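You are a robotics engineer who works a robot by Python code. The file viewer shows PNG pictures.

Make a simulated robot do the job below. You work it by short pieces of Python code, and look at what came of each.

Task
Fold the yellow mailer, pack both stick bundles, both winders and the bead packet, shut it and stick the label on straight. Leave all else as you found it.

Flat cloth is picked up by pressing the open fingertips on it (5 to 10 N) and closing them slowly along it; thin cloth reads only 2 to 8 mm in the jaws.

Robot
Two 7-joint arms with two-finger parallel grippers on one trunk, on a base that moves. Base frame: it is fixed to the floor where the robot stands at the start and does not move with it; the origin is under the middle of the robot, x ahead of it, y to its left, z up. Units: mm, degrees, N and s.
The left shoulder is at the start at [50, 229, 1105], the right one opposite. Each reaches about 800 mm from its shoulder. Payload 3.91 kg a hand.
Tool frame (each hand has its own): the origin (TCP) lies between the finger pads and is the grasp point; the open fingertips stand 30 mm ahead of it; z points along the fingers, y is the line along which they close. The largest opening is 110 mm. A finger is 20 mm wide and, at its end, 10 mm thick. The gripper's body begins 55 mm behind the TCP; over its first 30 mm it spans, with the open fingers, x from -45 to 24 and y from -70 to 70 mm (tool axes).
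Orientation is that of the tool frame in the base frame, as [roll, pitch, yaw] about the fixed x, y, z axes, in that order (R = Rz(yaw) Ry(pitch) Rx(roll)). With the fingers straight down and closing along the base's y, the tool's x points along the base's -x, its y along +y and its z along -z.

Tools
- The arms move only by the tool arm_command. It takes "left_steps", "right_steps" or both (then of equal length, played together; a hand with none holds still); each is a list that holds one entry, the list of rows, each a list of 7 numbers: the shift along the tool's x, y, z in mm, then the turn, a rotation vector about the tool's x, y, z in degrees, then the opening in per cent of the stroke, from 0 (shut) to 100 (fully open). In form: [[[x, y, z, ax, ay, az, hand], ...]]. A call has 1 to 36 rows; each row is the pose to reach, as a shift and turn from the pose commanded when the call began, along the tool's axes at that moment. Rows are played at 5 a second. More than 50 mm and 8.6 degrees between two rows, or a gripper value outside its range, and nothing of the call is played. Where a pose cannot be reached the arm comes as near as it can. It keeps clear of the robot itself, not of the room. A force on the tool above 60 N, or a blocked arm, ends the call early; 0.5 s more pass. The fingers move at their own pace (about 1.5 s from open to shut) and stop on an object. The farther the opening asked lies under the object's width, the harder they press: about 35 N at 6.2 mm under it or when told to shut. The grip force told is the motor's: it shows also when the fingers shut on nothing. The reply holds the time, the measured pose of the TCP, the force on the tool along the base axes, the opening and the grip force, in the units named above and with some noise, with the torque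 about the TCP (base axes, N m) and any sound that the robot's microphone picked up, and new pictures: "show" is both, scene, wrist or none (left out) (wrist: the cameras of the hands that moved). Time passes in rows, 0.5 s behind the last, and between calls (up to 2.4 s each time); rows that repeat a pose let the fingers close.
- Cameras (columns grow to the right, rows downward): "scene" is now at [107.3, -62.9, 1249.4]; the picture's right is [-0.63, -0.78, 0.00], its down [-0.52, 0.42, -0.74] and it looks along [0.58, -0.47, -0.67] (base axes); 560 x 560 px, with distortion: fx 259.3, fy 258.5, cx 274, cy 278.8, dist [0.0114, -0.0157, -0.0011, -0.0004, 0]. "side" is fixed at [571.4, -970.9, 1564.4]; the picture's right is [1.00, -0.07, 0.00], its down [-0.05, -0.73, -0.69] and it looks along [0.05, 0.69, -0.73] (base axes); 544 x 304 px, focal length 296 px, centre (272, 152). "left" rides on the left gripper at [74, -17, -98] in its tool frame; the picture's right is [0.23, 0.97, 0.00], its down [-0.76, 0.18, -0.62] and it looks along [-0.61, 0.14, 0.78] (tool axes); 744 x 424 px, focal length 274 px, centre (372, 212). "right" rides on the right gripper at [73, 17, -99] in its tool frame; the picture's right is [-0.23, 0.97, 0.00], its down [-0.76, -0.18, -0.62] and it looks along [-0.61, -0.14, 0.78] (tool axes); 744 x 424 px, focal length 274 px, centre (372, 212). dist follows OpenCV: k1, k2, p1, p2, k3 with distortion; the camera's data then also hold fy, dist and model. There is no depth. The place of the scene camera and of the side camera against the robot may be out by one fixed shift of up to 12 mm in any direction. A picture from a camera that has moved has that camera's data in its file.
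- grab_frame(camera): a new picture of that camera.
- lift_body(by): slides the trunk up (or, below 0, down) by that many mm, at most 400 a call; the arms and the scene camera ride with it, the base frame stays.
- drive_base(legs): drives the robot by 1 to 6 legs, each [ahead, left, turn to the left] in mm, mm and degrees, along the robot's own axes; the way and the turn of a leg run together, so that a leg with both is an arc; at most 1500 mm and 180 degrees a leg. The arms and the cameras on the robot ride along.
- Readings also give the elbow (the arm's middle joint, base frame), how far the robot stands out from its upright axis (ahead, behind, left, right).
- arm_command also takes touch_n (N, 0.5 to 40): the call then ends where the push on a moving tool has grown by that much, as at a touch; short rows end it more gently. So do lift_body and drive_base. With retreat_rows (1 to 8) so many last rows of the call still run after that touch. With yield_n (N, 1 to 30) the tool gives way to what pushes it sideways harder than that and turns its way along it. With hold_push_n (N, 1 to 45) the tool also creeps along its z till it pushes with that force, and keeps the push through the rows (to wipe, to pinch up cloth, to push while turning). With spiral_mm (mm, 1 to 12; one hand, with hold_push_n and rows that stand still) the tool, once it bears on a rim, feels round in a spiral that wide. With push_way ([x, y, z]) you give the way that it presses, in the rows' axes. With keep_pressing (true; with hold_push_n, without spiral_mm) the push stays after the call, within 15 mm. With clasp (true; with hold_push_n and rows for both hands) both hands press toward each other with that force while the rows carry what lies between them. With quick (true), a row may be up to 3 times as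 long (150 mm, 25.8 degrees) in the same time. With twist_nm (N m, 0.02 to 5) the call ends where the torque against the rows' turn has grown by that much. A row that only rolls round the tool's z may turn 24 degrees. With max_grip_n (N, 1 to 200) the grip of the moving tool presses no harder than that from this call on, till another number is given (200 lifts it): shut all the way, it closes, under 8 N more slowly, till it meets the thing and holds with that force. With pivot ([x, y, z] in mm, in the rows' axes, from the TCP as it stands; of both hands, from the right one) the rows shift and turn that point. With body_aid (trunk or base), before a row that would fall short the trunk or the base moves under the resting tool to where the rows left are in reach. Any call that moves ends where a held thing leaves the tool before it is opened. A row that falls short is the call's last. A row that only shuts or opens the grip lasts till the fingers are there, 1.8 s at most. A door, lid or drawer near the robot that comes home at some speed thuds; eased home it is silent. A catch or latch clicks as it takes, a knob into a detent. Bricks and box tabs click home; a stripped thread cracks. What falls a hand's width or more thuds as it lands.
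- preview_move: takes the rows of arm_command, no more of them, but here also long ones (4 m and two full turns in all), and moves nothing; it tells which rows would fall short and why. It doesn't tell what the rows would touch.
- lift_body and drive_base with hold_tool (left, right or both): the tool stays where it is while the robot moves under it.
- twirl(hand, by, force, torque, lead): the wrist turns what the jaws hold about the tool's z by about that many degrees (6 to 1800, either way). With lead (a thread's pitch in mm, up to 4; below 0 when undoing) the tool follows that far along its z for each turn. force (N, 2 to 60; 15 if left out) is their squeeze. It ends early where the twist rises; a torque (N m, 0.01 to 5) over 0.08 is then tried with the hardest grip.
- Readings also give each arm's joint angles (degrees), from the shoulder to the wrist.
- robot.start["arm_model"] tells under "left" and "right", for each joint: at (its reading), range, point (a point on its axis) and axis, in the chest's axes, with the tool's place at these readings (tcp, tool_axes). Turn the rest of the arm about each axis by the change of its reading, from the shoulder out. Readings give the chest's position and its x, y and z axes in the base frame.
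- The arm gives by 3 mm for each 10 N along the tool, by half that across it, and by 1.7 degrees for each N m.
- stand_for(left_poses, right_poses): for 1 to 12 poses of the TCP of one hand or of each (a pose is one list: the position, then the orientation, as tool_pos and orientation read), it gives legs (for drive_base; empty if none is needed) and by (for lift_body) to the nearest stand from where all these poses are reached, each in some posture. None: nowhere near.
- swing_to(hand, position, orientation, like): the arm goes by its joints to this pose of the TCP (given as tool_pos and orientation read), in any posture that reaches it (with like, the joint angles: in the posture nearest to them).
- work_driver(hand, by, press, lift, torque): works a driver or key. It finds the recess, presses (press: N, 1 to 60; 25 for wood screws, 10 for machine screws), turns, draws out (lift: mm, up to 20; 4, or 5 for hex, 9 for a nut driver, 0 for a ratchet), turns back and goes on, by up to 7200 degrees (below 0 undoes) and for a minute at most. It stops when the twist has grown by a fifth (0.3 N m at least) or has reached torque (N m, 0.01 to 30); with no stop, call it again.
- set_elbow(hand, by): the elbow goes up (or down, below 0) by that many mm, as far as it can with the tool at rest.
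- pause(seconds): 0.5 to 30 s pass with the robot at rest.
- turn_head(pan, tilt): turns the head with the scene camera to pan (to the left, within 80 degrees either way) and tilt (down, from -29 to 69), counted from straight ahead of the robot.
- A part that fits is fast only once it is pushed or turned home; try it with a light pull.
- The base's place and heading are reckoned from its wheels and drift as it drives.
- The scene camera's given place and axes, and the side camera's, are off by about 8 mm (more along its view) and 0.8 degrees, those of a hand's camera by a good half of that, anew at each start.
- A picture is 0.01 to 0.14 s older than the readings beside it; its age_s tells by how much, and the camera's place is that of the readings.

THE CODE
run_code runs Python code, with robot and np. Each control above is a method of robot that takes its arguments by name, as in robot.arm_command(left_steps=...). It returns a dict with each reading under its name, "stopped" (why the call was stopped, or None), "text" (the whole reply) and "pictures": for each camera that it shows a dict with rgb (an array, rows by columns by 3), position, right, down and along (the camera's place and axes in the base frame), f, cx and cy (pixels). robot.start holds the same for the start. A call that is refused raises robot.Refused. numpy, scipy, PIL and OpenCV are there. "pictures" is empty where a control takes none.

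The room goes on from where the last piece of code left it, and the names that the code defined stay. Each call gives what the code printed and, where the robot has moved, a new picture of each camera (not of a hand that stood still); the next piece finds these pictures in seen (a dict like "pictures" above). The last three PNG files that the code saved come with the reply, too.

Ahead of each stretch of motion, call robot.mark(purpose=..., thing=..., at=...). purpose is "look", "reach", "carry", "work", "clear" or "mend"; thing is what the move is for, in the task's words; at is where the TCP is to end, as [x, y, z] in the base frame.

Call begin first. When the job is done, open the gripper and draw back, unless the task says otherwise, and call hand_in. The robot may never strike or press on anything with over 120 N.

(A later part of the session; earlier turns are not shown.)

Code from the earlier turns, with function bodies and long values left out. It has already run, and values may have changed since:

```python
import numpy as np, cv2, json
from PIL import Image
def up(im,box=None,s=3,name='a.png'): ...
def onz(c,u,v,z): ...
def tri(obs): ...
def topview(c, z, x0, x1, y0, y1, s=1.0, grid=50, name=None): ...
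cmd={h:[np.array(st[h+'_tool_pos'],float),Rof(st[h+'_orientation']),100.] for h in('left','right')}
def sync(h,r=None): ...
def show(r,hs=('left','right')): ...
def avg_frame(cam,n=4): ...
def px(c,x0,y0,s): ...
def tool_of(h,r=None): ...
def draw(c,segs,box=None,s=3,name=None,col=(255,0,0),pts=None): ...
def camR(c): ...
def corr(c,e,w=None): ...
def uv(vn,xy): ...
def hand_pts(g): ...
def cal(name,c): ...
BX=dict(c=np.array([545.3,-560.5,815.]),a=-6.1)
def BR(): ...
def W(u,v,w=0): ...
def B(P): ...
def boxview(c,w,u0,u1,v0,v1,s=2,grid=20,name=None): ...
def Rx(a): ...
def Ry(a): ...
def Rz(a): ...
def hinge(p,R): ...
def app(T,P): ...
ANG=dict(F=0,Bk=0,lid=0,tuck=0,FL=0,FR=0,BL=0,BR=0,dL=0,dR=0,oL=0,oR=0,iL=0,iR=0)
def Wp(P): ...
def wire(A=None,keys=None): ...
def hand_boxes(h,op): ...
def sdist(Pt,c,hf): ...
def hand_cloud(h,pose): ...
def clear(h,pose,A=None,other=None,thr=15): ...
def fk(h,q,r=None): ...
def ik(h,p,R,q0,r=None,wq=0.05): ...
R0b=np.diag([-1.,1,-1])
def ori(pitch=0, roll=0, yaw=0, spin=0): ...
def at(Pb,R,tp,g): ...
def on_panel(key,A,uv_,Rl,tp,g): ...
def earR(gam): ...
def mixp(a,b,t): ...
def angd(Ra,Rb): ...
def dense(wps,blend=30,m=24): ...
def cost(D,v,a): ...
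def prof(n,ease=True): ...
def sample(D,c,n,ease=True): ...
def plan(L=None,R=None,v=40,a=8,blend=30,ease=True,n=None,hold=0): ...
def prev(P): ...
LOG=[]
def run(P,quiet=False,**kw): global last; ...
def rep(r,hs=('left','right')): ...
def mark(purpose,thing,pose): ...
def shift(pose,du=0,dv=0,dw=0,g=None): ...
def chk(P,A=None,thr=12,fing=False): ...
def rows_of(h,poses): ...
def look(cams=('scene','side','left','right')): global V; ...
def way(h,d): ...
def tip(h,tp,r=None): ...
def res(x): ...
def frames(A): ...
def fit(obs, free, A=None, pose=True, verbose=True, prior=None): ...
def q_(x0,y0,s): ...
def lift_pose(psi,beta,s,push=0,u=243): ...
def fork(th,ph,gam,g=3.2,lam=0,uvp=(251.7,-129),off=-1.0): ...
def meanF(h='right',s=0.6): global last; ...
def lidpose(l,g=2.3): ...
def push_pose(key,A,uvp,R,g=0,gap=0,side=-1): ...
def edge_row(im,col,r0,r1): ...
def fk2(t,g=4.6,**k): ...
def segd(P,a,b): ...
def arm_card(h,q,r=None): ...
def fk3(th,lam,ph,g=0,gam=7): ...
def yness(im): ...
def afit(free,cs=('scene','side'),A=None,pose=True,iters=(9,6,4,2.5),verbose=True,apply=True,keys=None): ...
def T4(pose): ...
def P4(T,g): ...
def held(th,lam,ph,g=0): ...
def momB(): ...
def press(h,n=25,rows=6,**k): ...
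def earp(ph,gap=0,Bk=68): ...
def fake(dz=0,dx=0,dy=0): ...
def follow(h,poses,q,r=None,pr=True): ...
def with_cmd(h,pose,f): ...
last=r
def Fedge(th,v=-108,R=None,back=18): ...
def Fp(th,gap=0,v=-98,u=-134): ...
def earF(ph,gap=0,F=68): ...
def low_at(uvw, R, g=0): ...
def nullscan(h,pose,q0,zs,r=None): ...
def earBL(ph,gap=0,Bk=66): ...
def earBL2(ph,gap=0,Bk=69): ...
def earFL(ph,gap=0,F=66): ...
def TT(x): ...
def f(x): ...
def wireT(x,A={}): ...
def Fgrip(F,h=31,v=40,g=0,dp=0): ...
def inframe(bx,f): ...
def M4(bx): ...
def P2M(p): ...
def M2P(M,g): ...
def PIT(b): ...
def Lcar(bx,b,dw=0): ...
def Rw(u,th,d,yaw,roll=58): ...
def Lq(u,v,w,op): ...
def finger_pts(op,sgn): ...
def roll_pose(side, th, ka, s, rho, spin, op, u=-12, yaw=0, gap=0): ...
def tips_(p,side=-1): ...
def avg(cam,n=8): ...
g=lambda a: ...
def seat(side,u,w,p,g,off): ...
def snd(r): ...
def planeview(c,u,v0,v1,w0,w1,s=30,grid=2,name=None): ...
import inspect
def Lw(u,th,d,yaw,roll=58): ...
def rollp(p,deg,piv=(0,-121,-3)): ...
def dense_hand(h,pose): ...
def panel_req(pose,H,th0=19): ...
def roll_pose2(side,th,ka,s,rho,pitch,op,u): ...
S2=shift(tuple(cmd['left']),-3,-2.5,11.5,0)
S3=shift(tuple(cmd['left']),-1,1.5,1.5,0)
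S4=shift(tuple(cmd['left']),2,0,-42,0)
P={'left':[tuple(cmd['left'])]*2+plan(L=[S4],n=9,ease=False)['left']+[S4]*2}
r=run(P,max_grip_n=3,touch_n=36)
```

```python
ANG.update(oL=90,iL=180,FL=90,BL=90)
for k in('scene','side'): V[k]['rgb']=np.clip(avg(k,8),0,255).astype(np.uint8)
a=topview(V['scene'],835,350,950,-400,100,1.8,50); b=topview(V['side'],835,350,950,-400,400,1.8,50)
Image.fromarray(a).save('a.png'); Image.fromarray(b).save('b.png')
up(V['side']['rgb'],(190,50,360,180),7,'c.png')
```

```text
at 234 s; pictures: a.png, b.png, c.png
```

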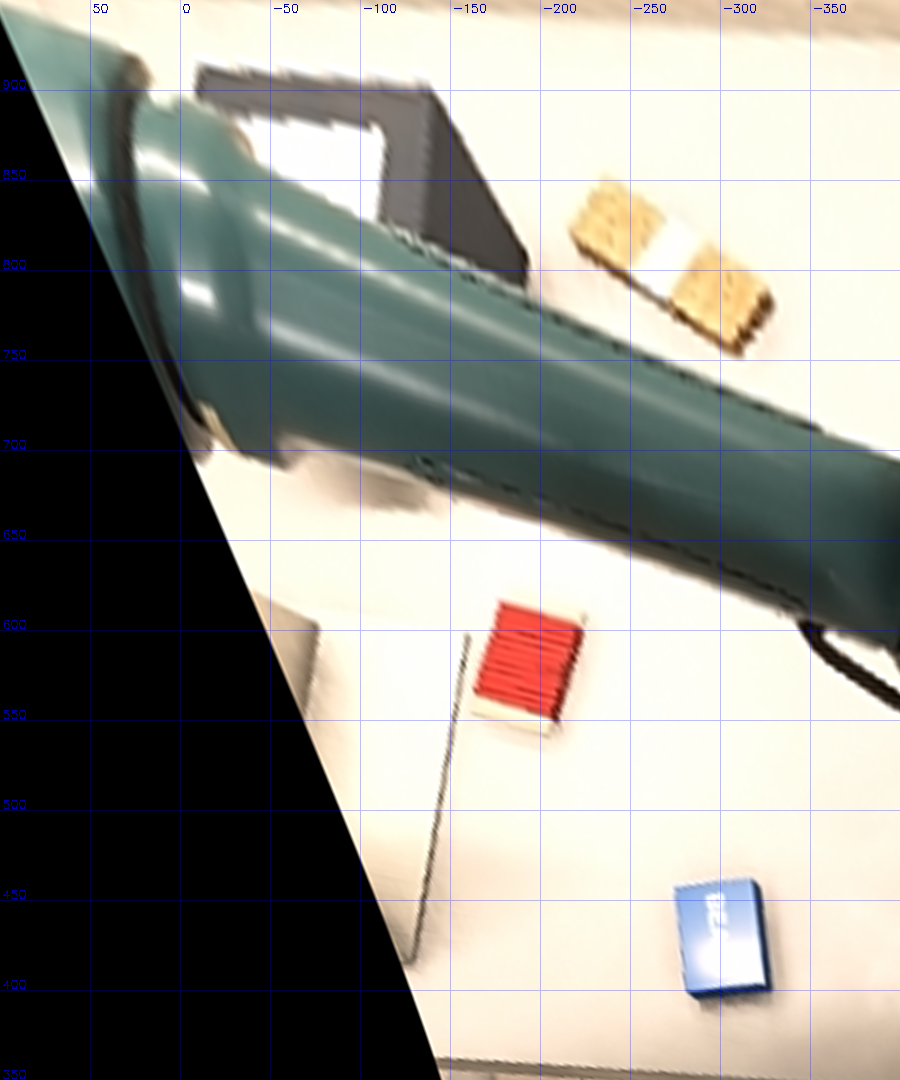

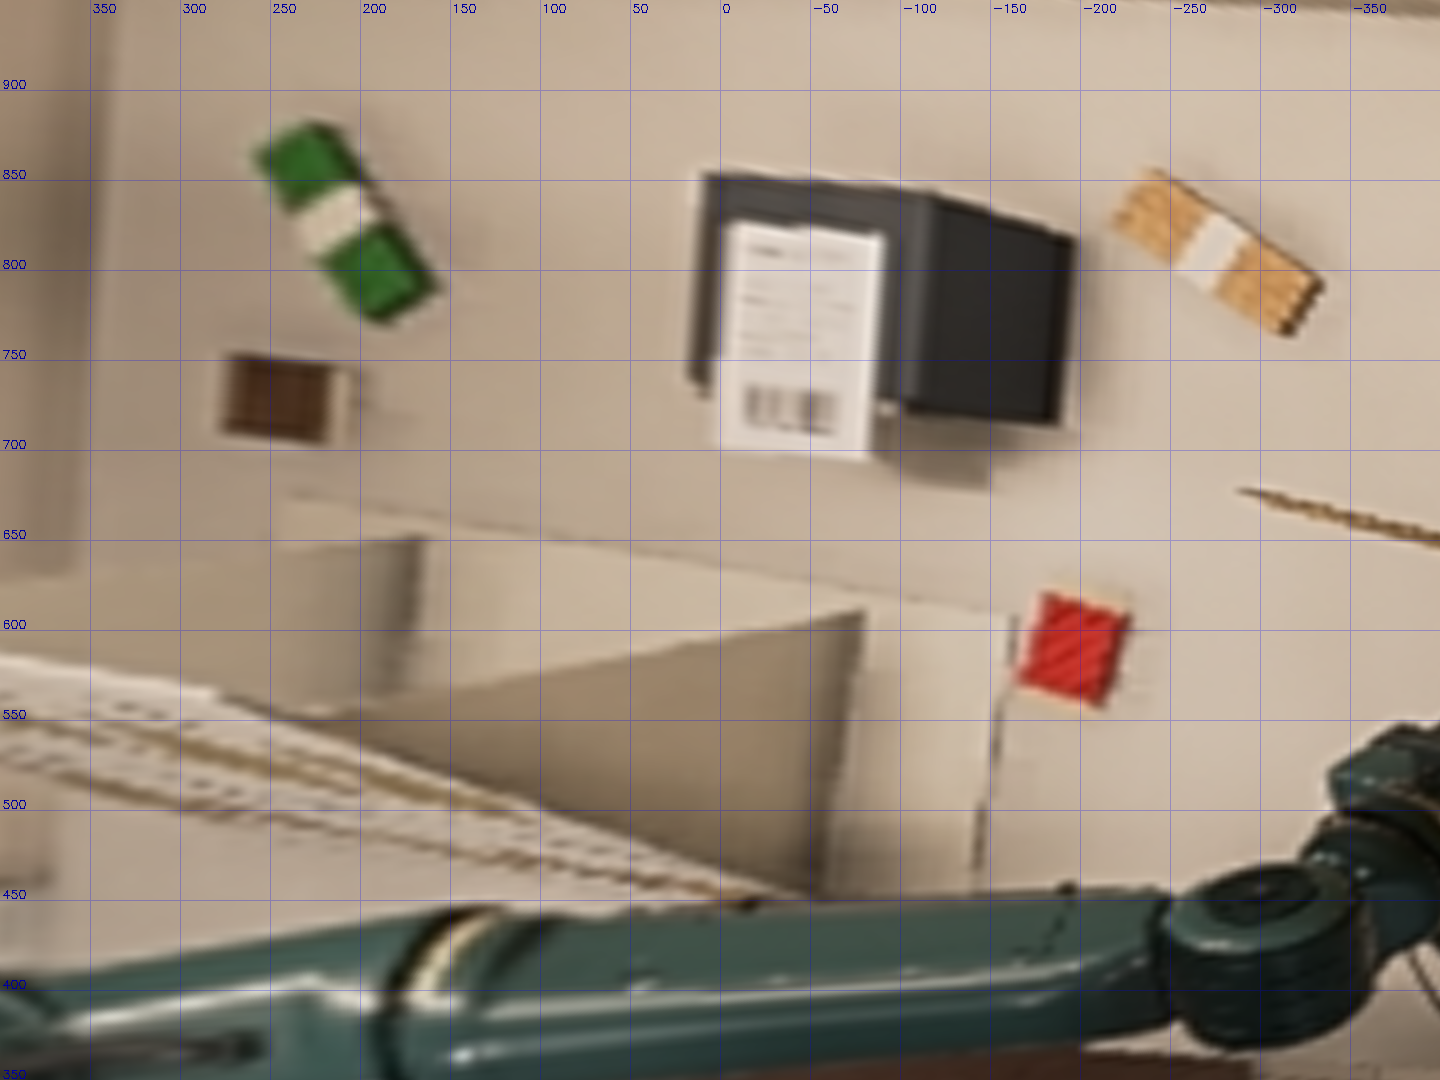

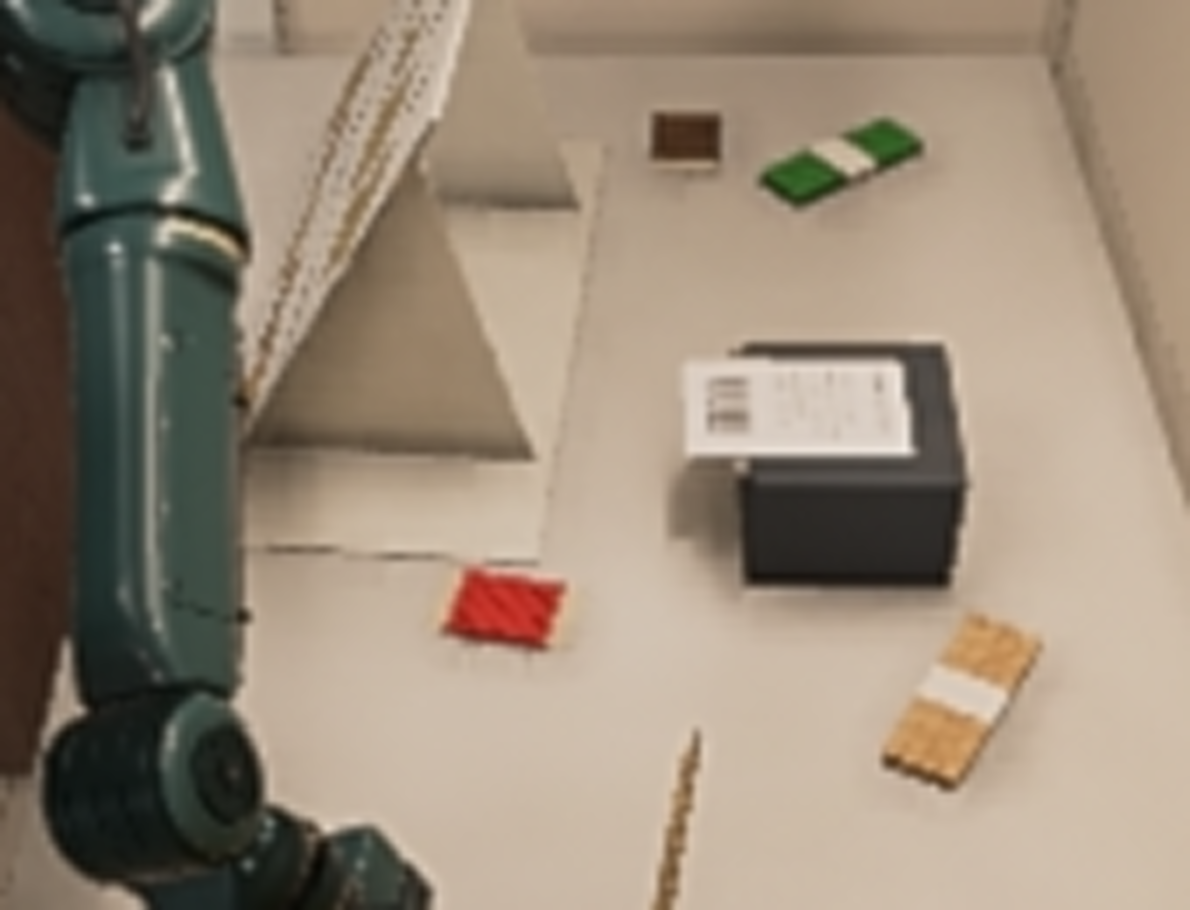

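```python
print(robot.start['text'][:3000])
c=V['side']; 
ctr=np.array([75.1,-506.5,0]); hd=np.radians(-5.5); ex=np.array([np.cos(hd),np.sin(hd),0]); ey=np.array([-np.sin(hd),np.cos(hd),0])
segs=[]
for x in range(-100,401,100): segs.append([ctr+ex*x+[0,0,z] for z in range(0,1301,100)])
for z in range(0,1301,200): segs.append([ctr+ex*x+[0,0,z] for x in range(-100,401,100)])
im=draw(dict(c,rgb=g(c['rgb']) if False else c['rgb']),segs,(0,0,272,304),4); im=(255*(im/255.)**0.6).astype(np.uint8); Image.fromarray(im).save('a.png')
Image.fromarray(cv2.resize((255*(robot.start['pictures']['side']['rgb']/255.)**0.6).astype(np.uint8),None,fx=2.5,fy=2.5,interpolation=cv2.INTER_CUBIC)).save('b.png')
Image.fromarray(cv2.resize(robot.start['pictures']['scene']['rgb'],None,fx=2,fy=2,interpolation=cv2.INTER_CUBIC)).save('c.png')
```

```text
time: 0.0
left_tool_pos: [286.0, -43.3, 1060.6]
left_orientation: [-180.0, -0.1, 180.0]
left_wrist_force: [0.4, -0.5, -0.6]
left_ft_torque: [0.04, 0.02, -0.04]
left_opening: 109.9
left_gripper_force: 0.1
left_joint angles: [108.4, 7.2, -78.1, 108.7, -68.0, 97.0, -75.2]
left_elbow: [343.8, 247.5, 1205.7]
right_tool_pos: [284.3, -401.3, 1026.5]
right_orientation: [-179.9, 0.0, -179.9]
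right_wrist_force: [-0.5, -1.3, -0.9]
right_ft_torque: [0.0, 0.02, 0.0]
right_opening: 109.9
right_gripper_force: 0.0
right_joint angles: [43.6, 103.2, -25.8, 126.1, -71.2, 99.0, -150.0]
right_elbow: [18.9, -535.2, 1162.4]
trunk travel left (down, up): [-325.0, 178.0]
robot x, y, heading: [-1.1, 1.4, 0.0]
stands out: [408.0, 295.0, 308.0, 600.0]
chest position: [-0.1, 0.4, 1104.9]
chest axes: [[1.0, 0.0, 0.0], [0.0, 1.0, 0.0], [0.0, 0.0, 1.0]]
head pan, tilt: [-38.8, 42.1]
at 234 s; pictures: a.png, b.png, c.png
```

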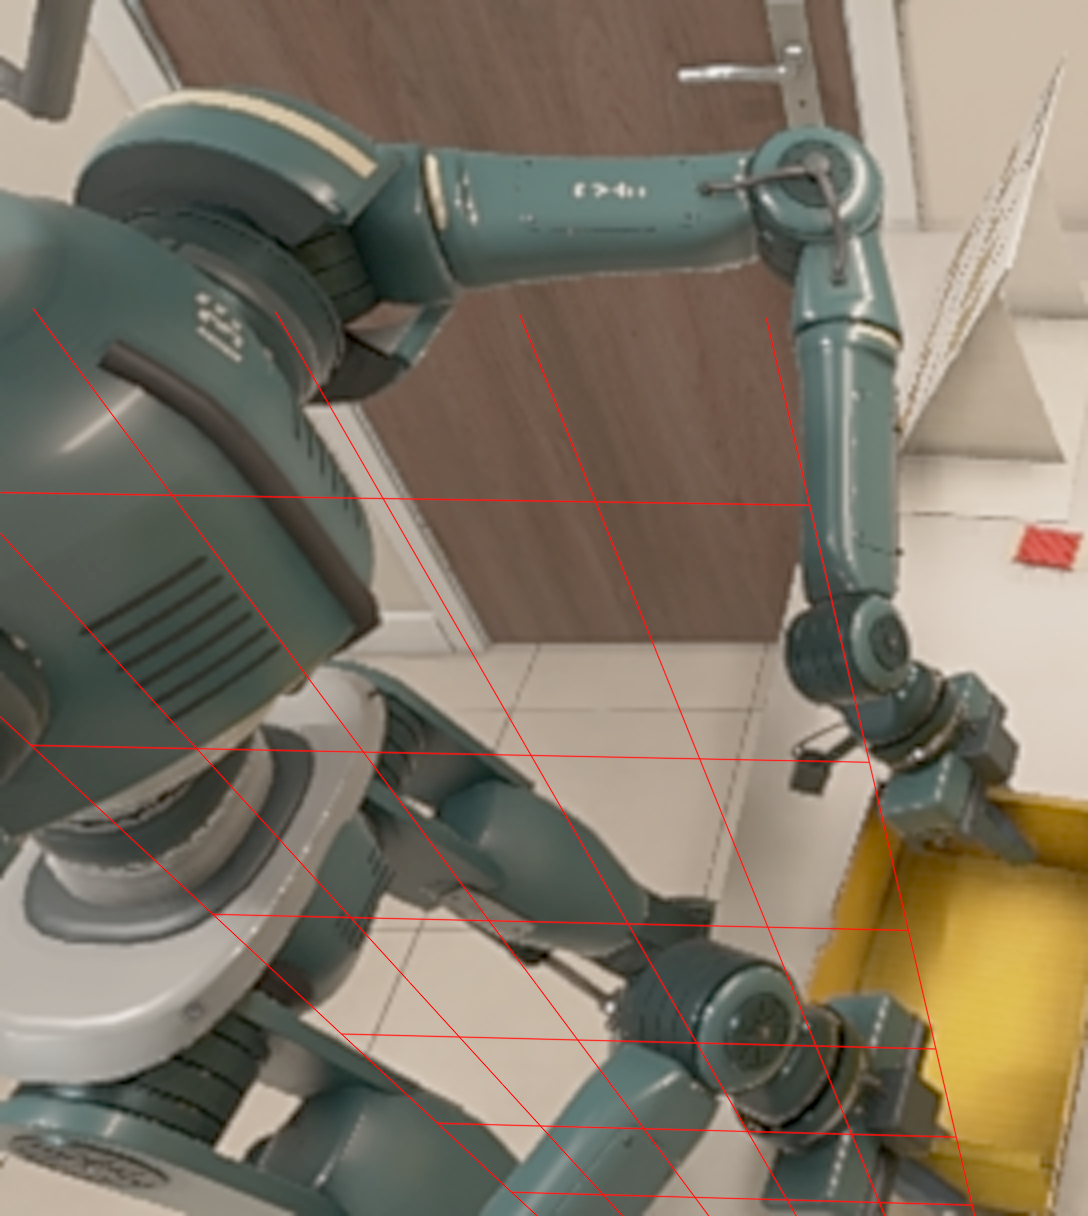

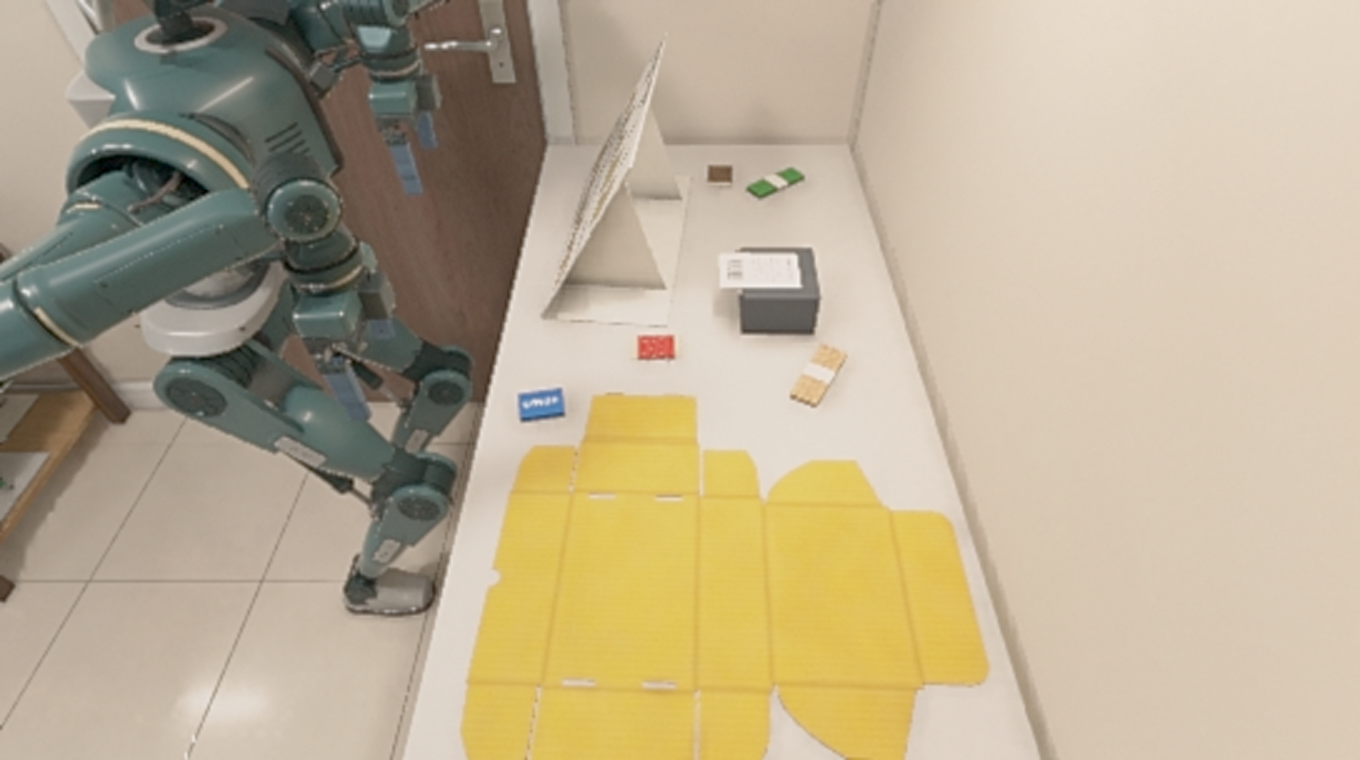

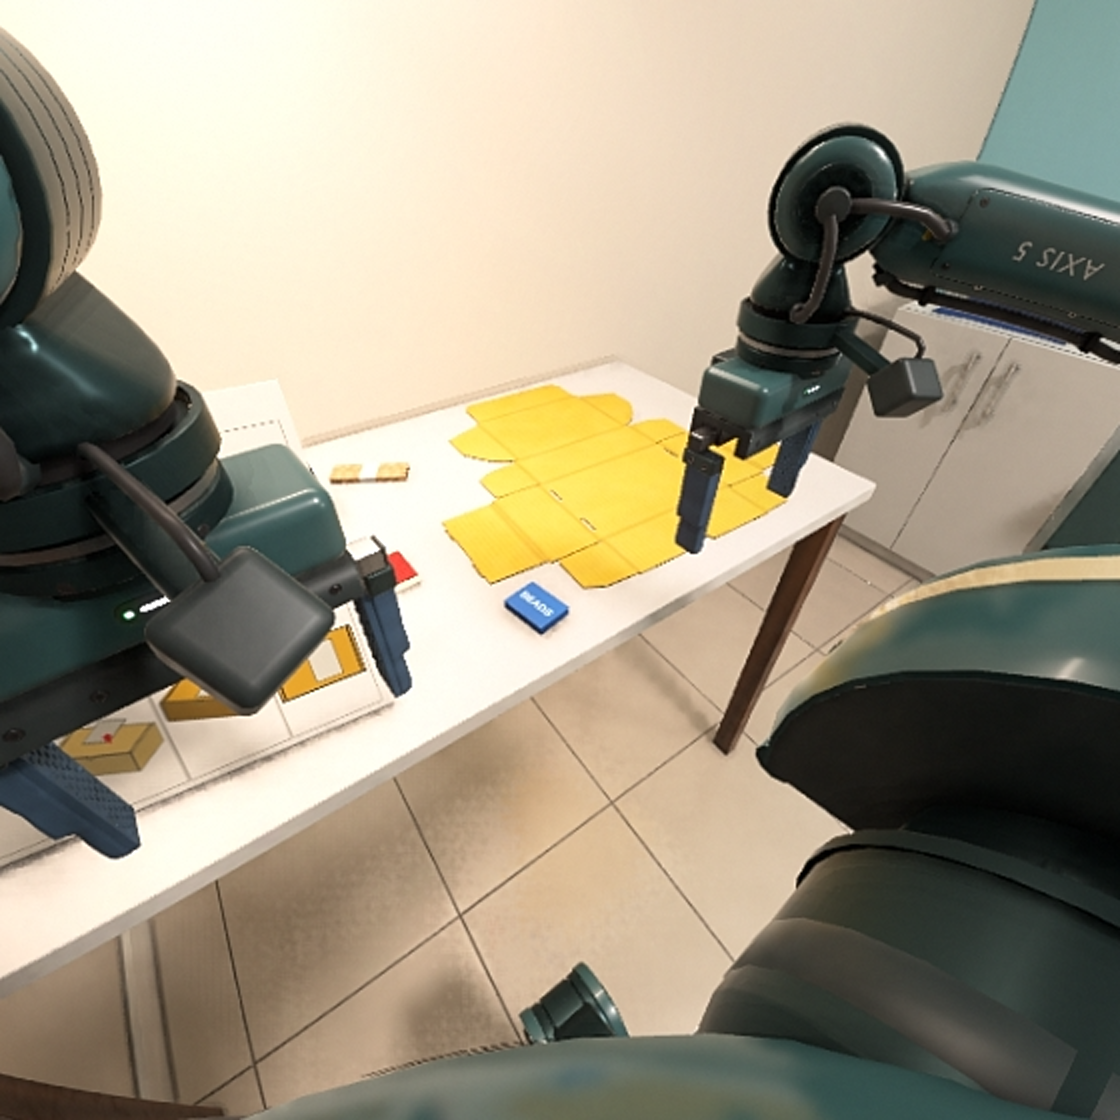

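```python
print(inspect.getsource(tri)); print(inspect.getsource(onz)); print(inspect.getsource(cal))
# an earlier scene picture with the dispenser in full view
print([ (i,list(r['pictures'])) for i,r in enumerate(LOG) if r.get('pictures')][-5:])
cs=cal('scene',robot.start['pictures']['scene'])
up(V['side']['rgb'],(275,85,340,145),16,'a.png')
up(V['scene']['rgb'],(0,260,160,400),7,'b.png')
up(V['left']['rgb'],(500,220,744,380),5,'c.png')
print(onz(V['scene'],(20,552),0))
```

```text
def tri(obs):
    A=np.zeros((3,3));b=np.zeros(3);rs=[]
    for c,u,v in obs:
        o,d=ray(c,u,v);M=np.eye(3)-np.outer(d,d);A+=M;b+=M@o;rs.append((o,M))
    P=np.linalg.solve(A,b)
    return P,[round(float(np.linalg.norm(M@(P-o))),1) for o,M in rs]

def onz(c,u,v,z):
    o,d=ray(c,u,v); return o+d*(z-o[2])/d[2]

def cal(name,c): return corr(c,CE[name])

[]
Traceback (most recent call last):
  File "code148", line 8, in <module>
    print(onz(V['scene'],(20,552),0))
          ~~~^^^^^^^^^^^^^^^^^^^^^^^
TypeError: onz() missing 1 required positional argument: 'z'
at 234 s; pictures: a.png, b.png, c.png
```

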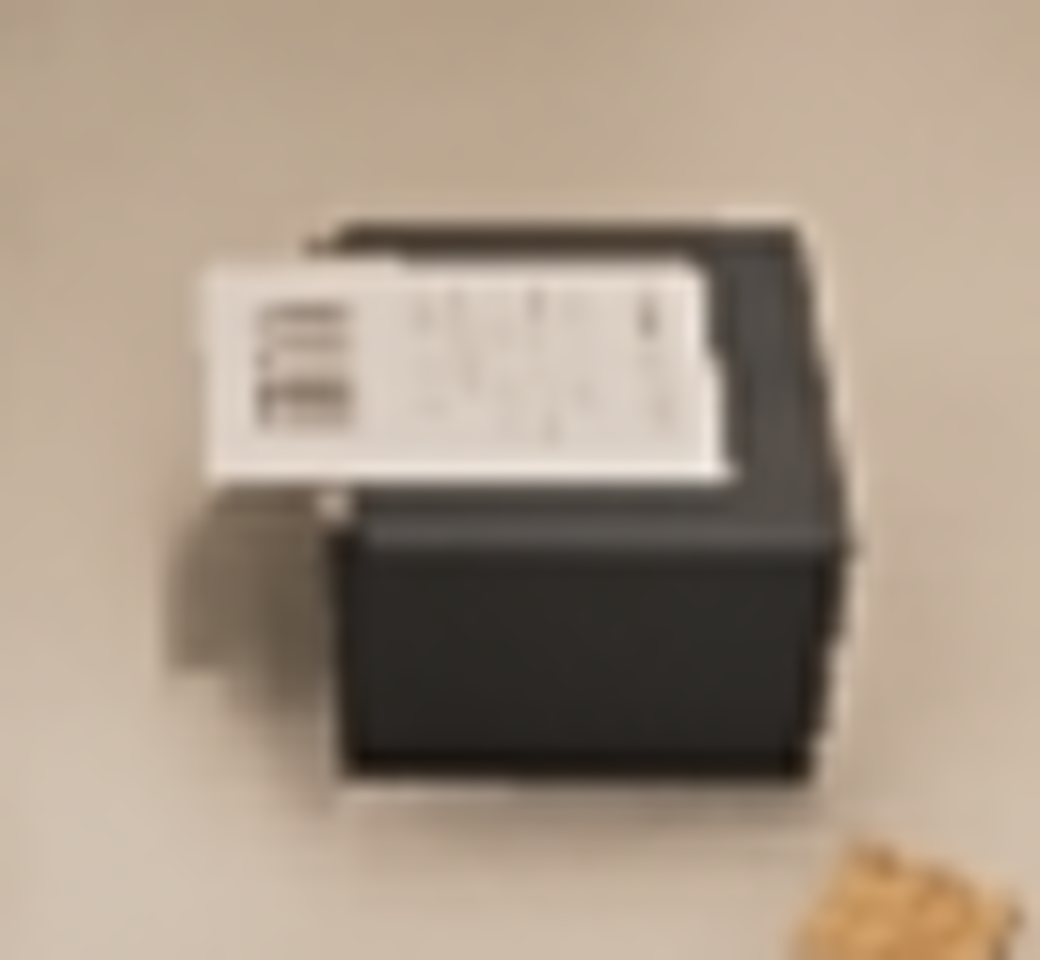

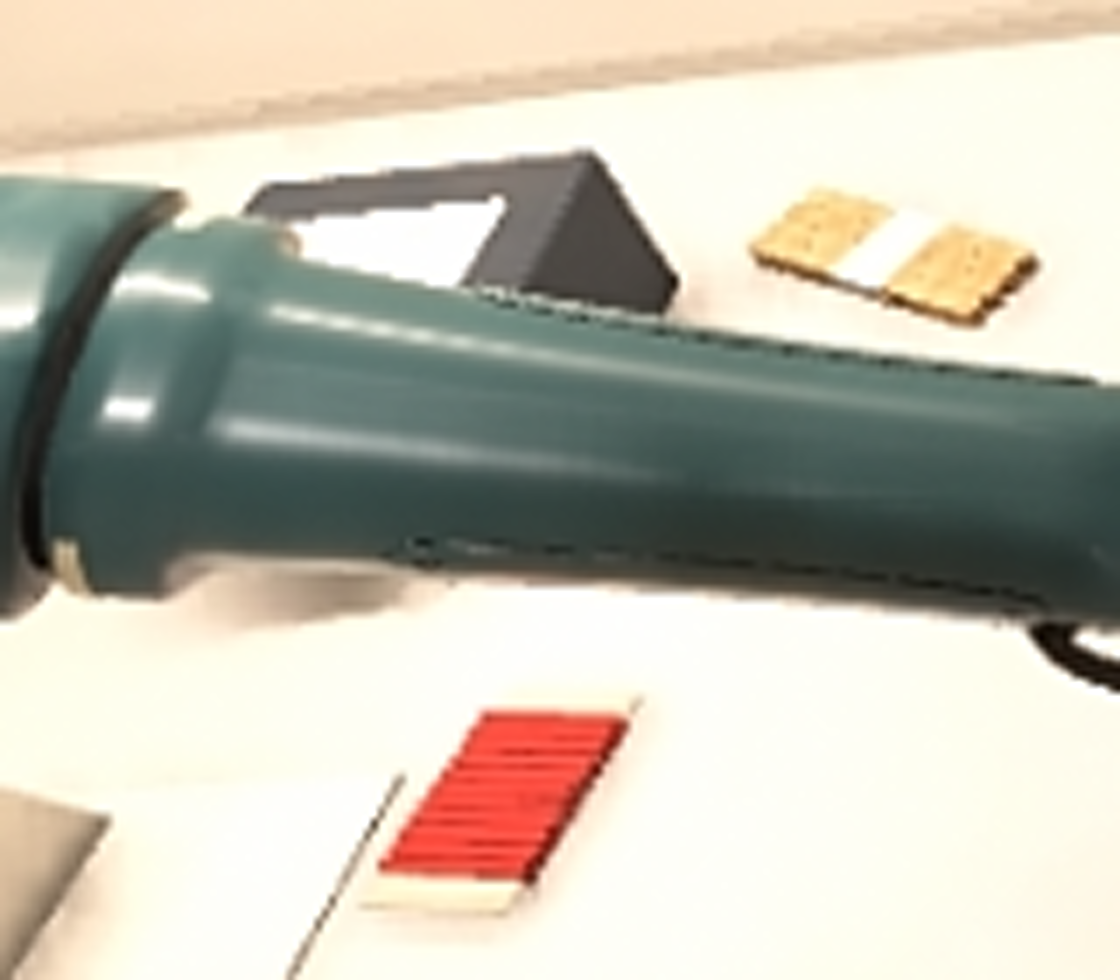

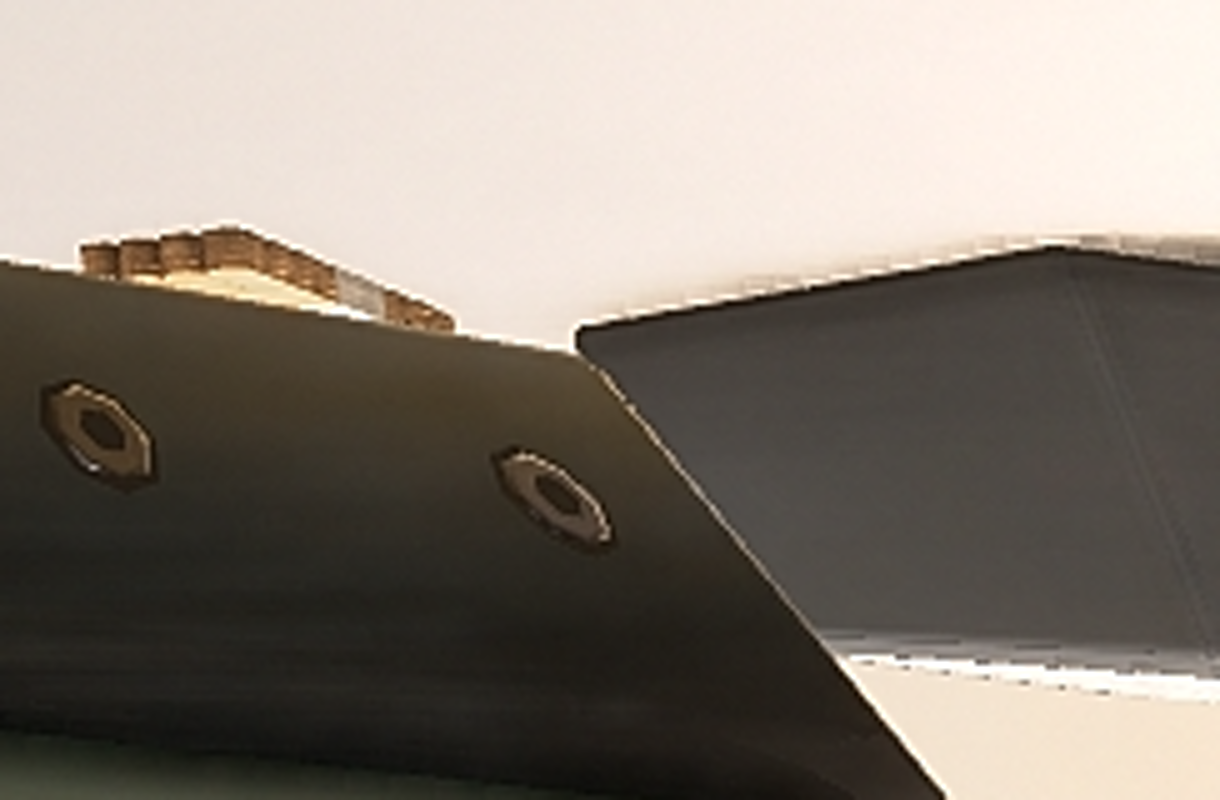

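```python
S=lambda x,y:(V['side'],275+(x+.5)/16-.5,85+(y+.5)/16-.5)
C_=lambda x,y:(V['scene'],0+(x+.5)/7-.5,260+(y+.5)/7-.5)
Lc=lambda x,y:(V['left'],500+(x+.5)/5-.5,220+(y+.5)/5-.5)
print('disp top back right',tri([S(850,540),C_(592,150)]))
print('disp top back left',tri([S(800,226),C_(265,184)]))
print('disp bottom back right',tri([S(812,782),C_(680,290),Lc(577,326)]))
print('disp bottom front right',tri([S(340,780),Lc(1058,246)]))
print('label back right',tri([S(730,480),C_(503,197)]))
zl=tri([S(730,480),C_(503,197)])[0][2]
for n,p in dict(FR=(208,482),FL=(203,265),BL=(697,262),BR=(730,480)).items(): print(n,onz(*S(*p),zl).round(1))
print('disp front top',onz(*S(335,530),zl).round(1),onz(*S(335,228),zl).round(1))
print('leg',onz(V['scene'],20,552,0))
print('wood top corners',[onz(*C_(*p),830).round(1) for p in((752,245),(818,185),(1035,252),(978,312))])
print('red top corners',[onz(*C_(*p),831).round(1) for p in((378,865),(483,711),(622,715),(525,872))])
print('red card',[onz(*C_(*p),826).round(1) for p in((360,905),(507,912),(640,695))])
print('easel base',[onz(*C_(*p),821).round(1) for p in((400,775),(290,975))])
```

```text
disp top back right (array([ 821.58, -185.06,  895.05]), [0.3, 0.3])
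disp top back left (array([832.71, -70.82, 894.24]), [0.3, 0.3])
disp bottom back right (array([ 823.15, -183.47,  819.42]), [1.9, 1.9, 1.4])
disp bottom front right (array([ 716.03, -176.27,  821.42]), [1.6, 1.6])
label back right (array([ 799.6 , -161.85,  895.43]), [0.7, 0.7])
FR [ 684.3 -155.3  895.4]
FL [691.4 -76.8 895.4]
BL [805.9 -84.  895.4]
BR [ 799.2 -163.   895.4]
disp front top [ 710.2 -173.6  895.4] [723.7 -64.8 895.4]
leg [436.9  367.86   0.  ]
wood top corners [array([ 828.3, -214. ,  830. ]), array([ 860.2, -233.5,  830. ]), array([ 794.9, -325.7,  830. ]), array([ 765.5, -307.4,  830. ])]
red top corners [array([ 569.5, -159.9,  831. ]), array([ 619.2, -174.8,  831. ]), array([ 606.5, -218.6,  831. ]), array([ 556.3, -203.8,  831. ])]
red card [array([ 560.4, -155.4,  826. ]), array([ 547.3, -199. ,  826. ]), array([ 616.9, -219.4,  826. ])]
easel base [array([ 608.4, -149.1,  821. ]), array([ 545. , -138.9,  821. ])]
at 234 s; pictures: none, as the robot has not moved
```

```python
BX['c']=W(0,-3,0); ANG.update(Bk=85,lid=1)
x=afit(['Bk'],keys=['lid','tuck','dR','dL'],cs=('scene',))
print(BX, tip('left',(0,0,30)),tip('right',(0,0,30)))
BXold=dict(c=BX['c'].copy(),a=BX['a']); BXnew=dict(c=np.array([560,-470,822.7]),a=-10.)
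def carry_pose(p,b0,b1):
    Rr=Rz(b1['a']-b0['a']); return (b1['c']+Rr@(p[0]-b0['c']),Rr@p[1],p[2])
L0=shift(tuple(cmd['left']),dw=2.5,g=0); L1=carry_pose(L0,BXold,BXnew)
R0=tuple(cmd['right']); zR=R0[1][:,2]
R1=(R0[0]-zR*6+[0,0,2],R0[1],26); R2=(R0[0]-zR*95+[0,0,6],R0[1],30); R3=at((-50,-150,165),ori(22,0,0,0),(0,0,0),40)
PRw=[(R0[0]+[0,0,1.5],R0[1],24)]*2+with_cmd('right',R1,lambda:plan(R=[R2,R3],v=34,blend=40)['right'])
PLm=with_cmd('left',L0,lambda:plan(L=[L1],v=24)['left'])
k=6
P={'left':[L0]*k+PLm,'right':PRw+[PRw[-1]]*(k+len(PLm)-len(PRw))}
for i in range(k+1): print(i,B(P['right'][i][0]+P['right'][i][1]@[0,0,30]).round())
o=follow('left',[L0,L1],last['left_joint angles'])
t=prev(P)
if 'every row' in t:
    mark('carry','mailer',L1)
    r=run(P,max_grip_n=200); snd(r)
    BX.update(c=BXnew['c'].copy(),a=BXnew['a']); look()
    draw(V['scene'],wire(),(60,180,340,460),4,'a.png'); draw(V['side'],wire(),(180,100,350,280),5,'b.png')
```

```text
shift [ 0.1 -0.4] turn -0.92 {'Bk': 81.9} n 113 med 0.23
{'c': array([ 511.21, -612.39,  822.7 ]), 'a': np.float64(-13.21905708541796)} [ 23.7 115.4  12. ] [  26.4 -114.5   11.3]
0 [  29. -109.   11.]
1 [  29. -109.   11.]
2 [  21. -110.   27.]
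3 [  11. -110.   47.]
4 [  -2. -111.   73.]
5 [ -16. -117.   97.]
6 [ -28. -131.  119.]
[ 10. 115.  41.] [  86.   20. -119.  102. -132.   59.  -86.] 0.0 elbow [ 445. -221. 1178.] [174, 174, 353]
[ 18. 265.  41.] [  91.   41. -125.  104. -132.   48.  -97.] 0.0 elbow [ 402. -114. 1199.] [204, 146, 208]
15 rows: every row is in reach
t 237.7 stopped: None
  | left joints allow a turn about the tool's z of: [90.0, -330.0]
  | right joints allow a turn about the tool's z of: [280.0, -70.0]
  left box [ 18.3 265.5  40.7] err [ 0.   0.1 -0.4] 0.4 F [-0.7  0.3 -1.1] T [ 0.    0.07 -0.04] op 9.2 gf 35.2 q [  90.   42. -124.  104. -133.   48.  -98.]
  right box [ -49.1 -154.4  168.4] err [ 0.9 -4.4  3.4] 2.1 F [-0.3 -0.6  0.3] T [-0.01  0.01 -0.05] op 44.0 gf 0.0 q [  49.   53.  -54.  135. -126.  103. -105.]
SOUND: []
at 238 s; pictures: scene, right, left, side, a.png, b.png
```

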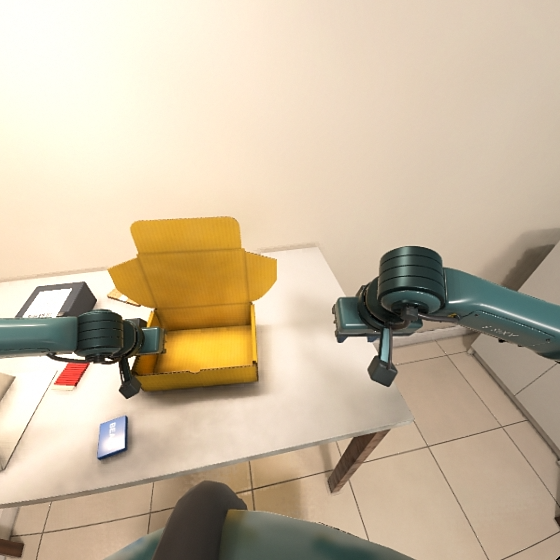

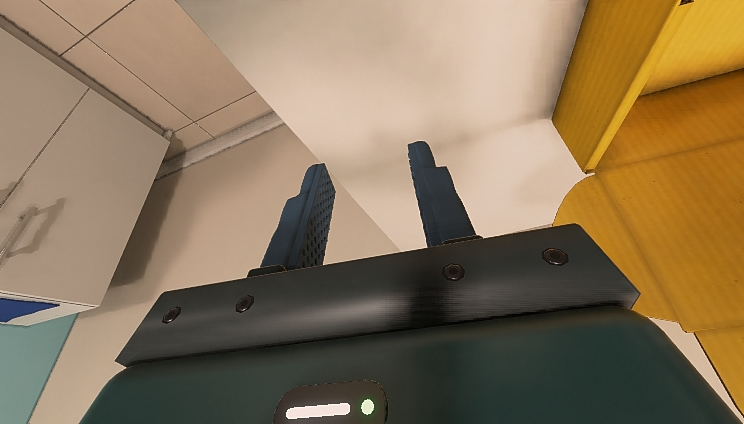

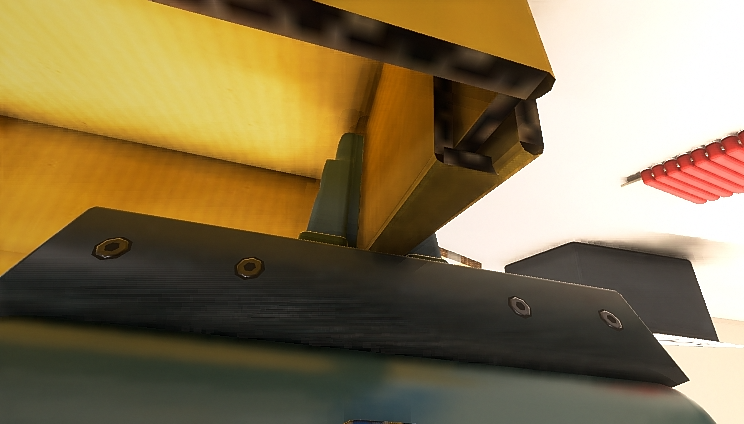

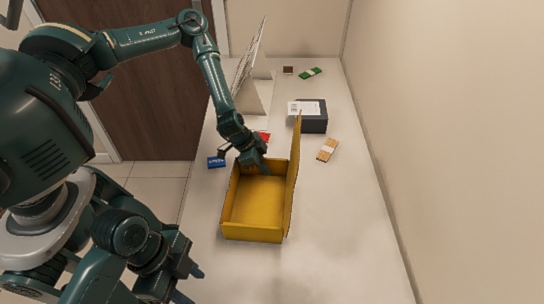

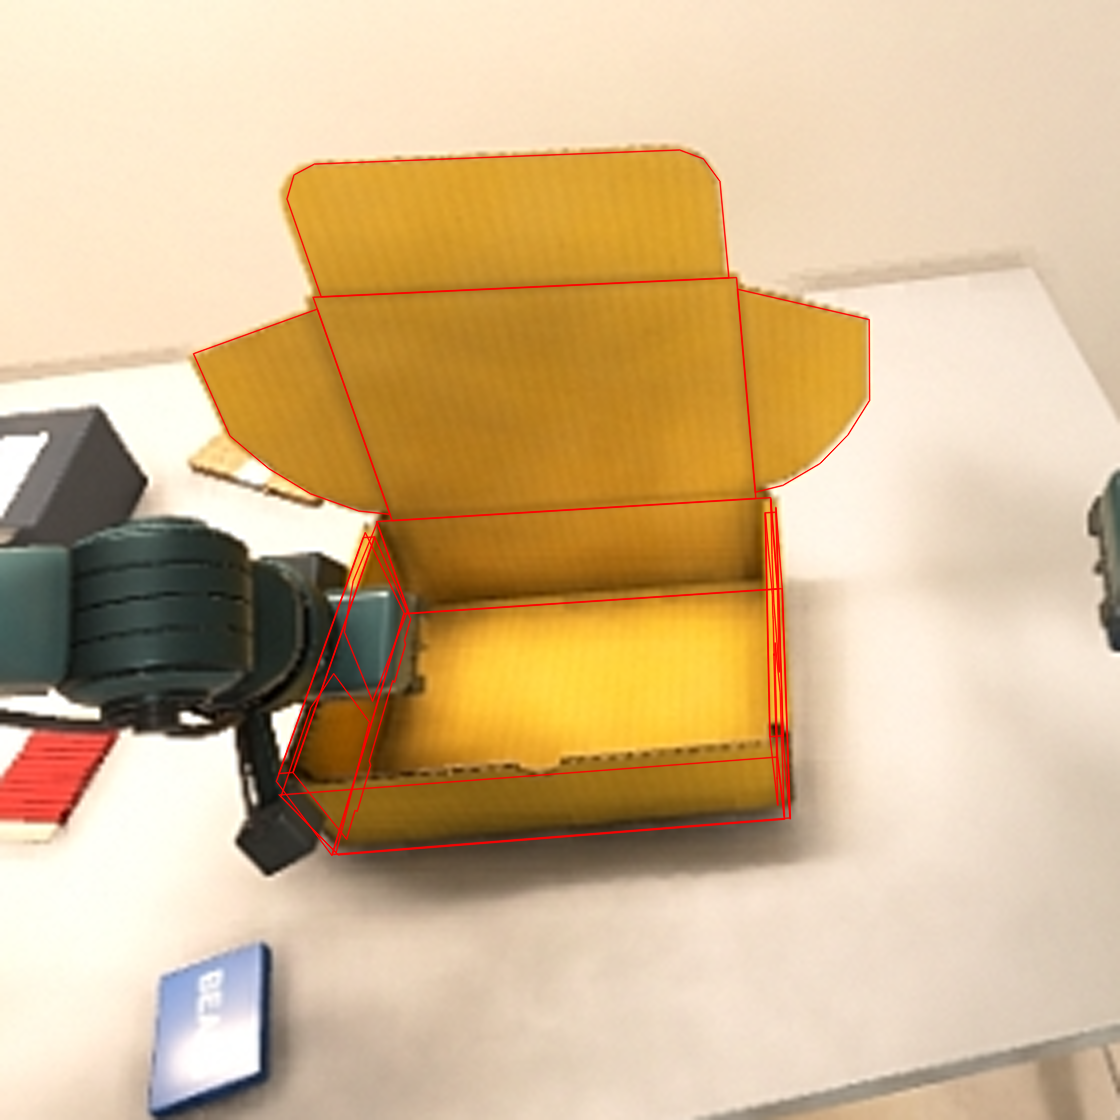

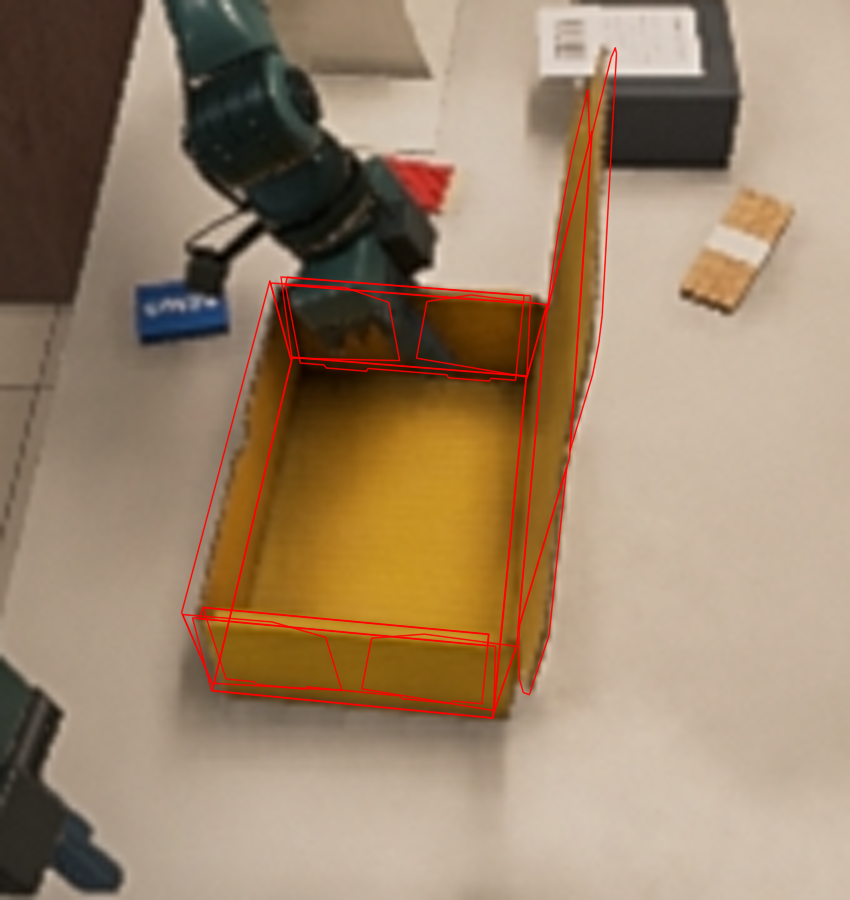

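```python
ZT=820.5
def dn(x,y,ztip,yaw,op,pitch=0,roll=0):
    R=Rz(yaw)@Rx(roll)@Ry(-pitch)@R0b
    return (np.array([x,y,ztip],float)-R@[0,0,30],R,op/1.1)
L0=tuple(cmd['left']); z=L0[1][:,2]
La=(L0[0]+[0,0,-1],L0[1],24); Lb=(L0[0]-z*92+[0,0,6],L0[1],34)
Lc_=dn(470,-318,ZT+112,0,58,10); Hb=dn(429,-300,ZT+55,6.5,64)
P={'left':[La]*2+with_cmd('left',La,lambda:plan(L=[Lb,Lc_,Hb],v=36,blend=35)['left'])}
for p in P['left']: print(B(p[0]+p[1]@[0,0,30]).round(),round(p[2]*1.1),[c for c in clear('left',p,None,None,10) if not(c[0] in 'fg' and c[4:6] in('oL','iL','sL','BL','FL'))])
o=follow('left',[Lb,Lc_,Hb],last['left_joint angles'])
t=prev(P)
if 'every row' in t:
    mark('reach','bead packet',Hb)
    r=run(P); snd(r); look()
    a=topview(V['left'],ZT+16,370,490,-360,-240,8,10,'a.png'); b=topview(V['scene'],ZT+16,370,490,-360,-240,8,10,'b.png')
```

```text
[ 24. 115.  14.] 26 ['cam/F 9', 'body/FL 3', 'body/oL 2', 'body/sL 2', 'body/iL 2']
[ 24. 115.  14.] 26 ['cam/F 9', 'body/FL 3', 'body/oL 2', 'body/sL 2', 'body/iL 2']
[ 18. 115.  26.] 28 []
[  6. 115.  51.] 31 []
[-10. 115.  81.] 35 []
[-37. 119. 101.] 41 []
[-74. 126. 106.] 49 []
[-109.  133.  103.] 56 []
[-137.  140.   81.] 61 []
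[-152.  143.   61.] 63 []
[-159.  145.   53.] 64 []
[-33. 115. 129.] [ 102.   50. -122.  121. -125.   58. -100.] 0.0 elbow [ 371.  -76. 1241.] [259, 188, 211]
[-120.  133.  139.] [ 107.   57. -122.  129. -104.   68. -101.] 0.0 elbow [ 342.  -49. 1250.] [291, 211, 213]
[-159.  145.   83.] [ 100.   59. -126.  127. -103.   65.  -99.] 0.0 elbow [ 340.  -44. 1225.] [280, 188, 193]
11 rows: every row is in reach
t 240.3 stopped: None
  | left joints allow a turn about the tool's z of: [70.0, -270.0]
  left box [-160.1  143.5   79.7] err [-1.6 -1.2 -3.1] 0.5 F [-0.5  0.3  1. ] T [-0.    0.01  0.  ] op 63.6 gf 0.0 q [  98.   59. -125.  127. -104.   66.  -98.]
  right box [ -81.  -300.1  168.5] err [ 0.6 -4.5  3.5] 2.1 F [ 0.2 -0.5  0.1] T [0.05 0.01 0.  ] op 44.0 gf 0.1 
SOUND: []
at 240 s; pictures: scene, left, side, a.png, b.png
```

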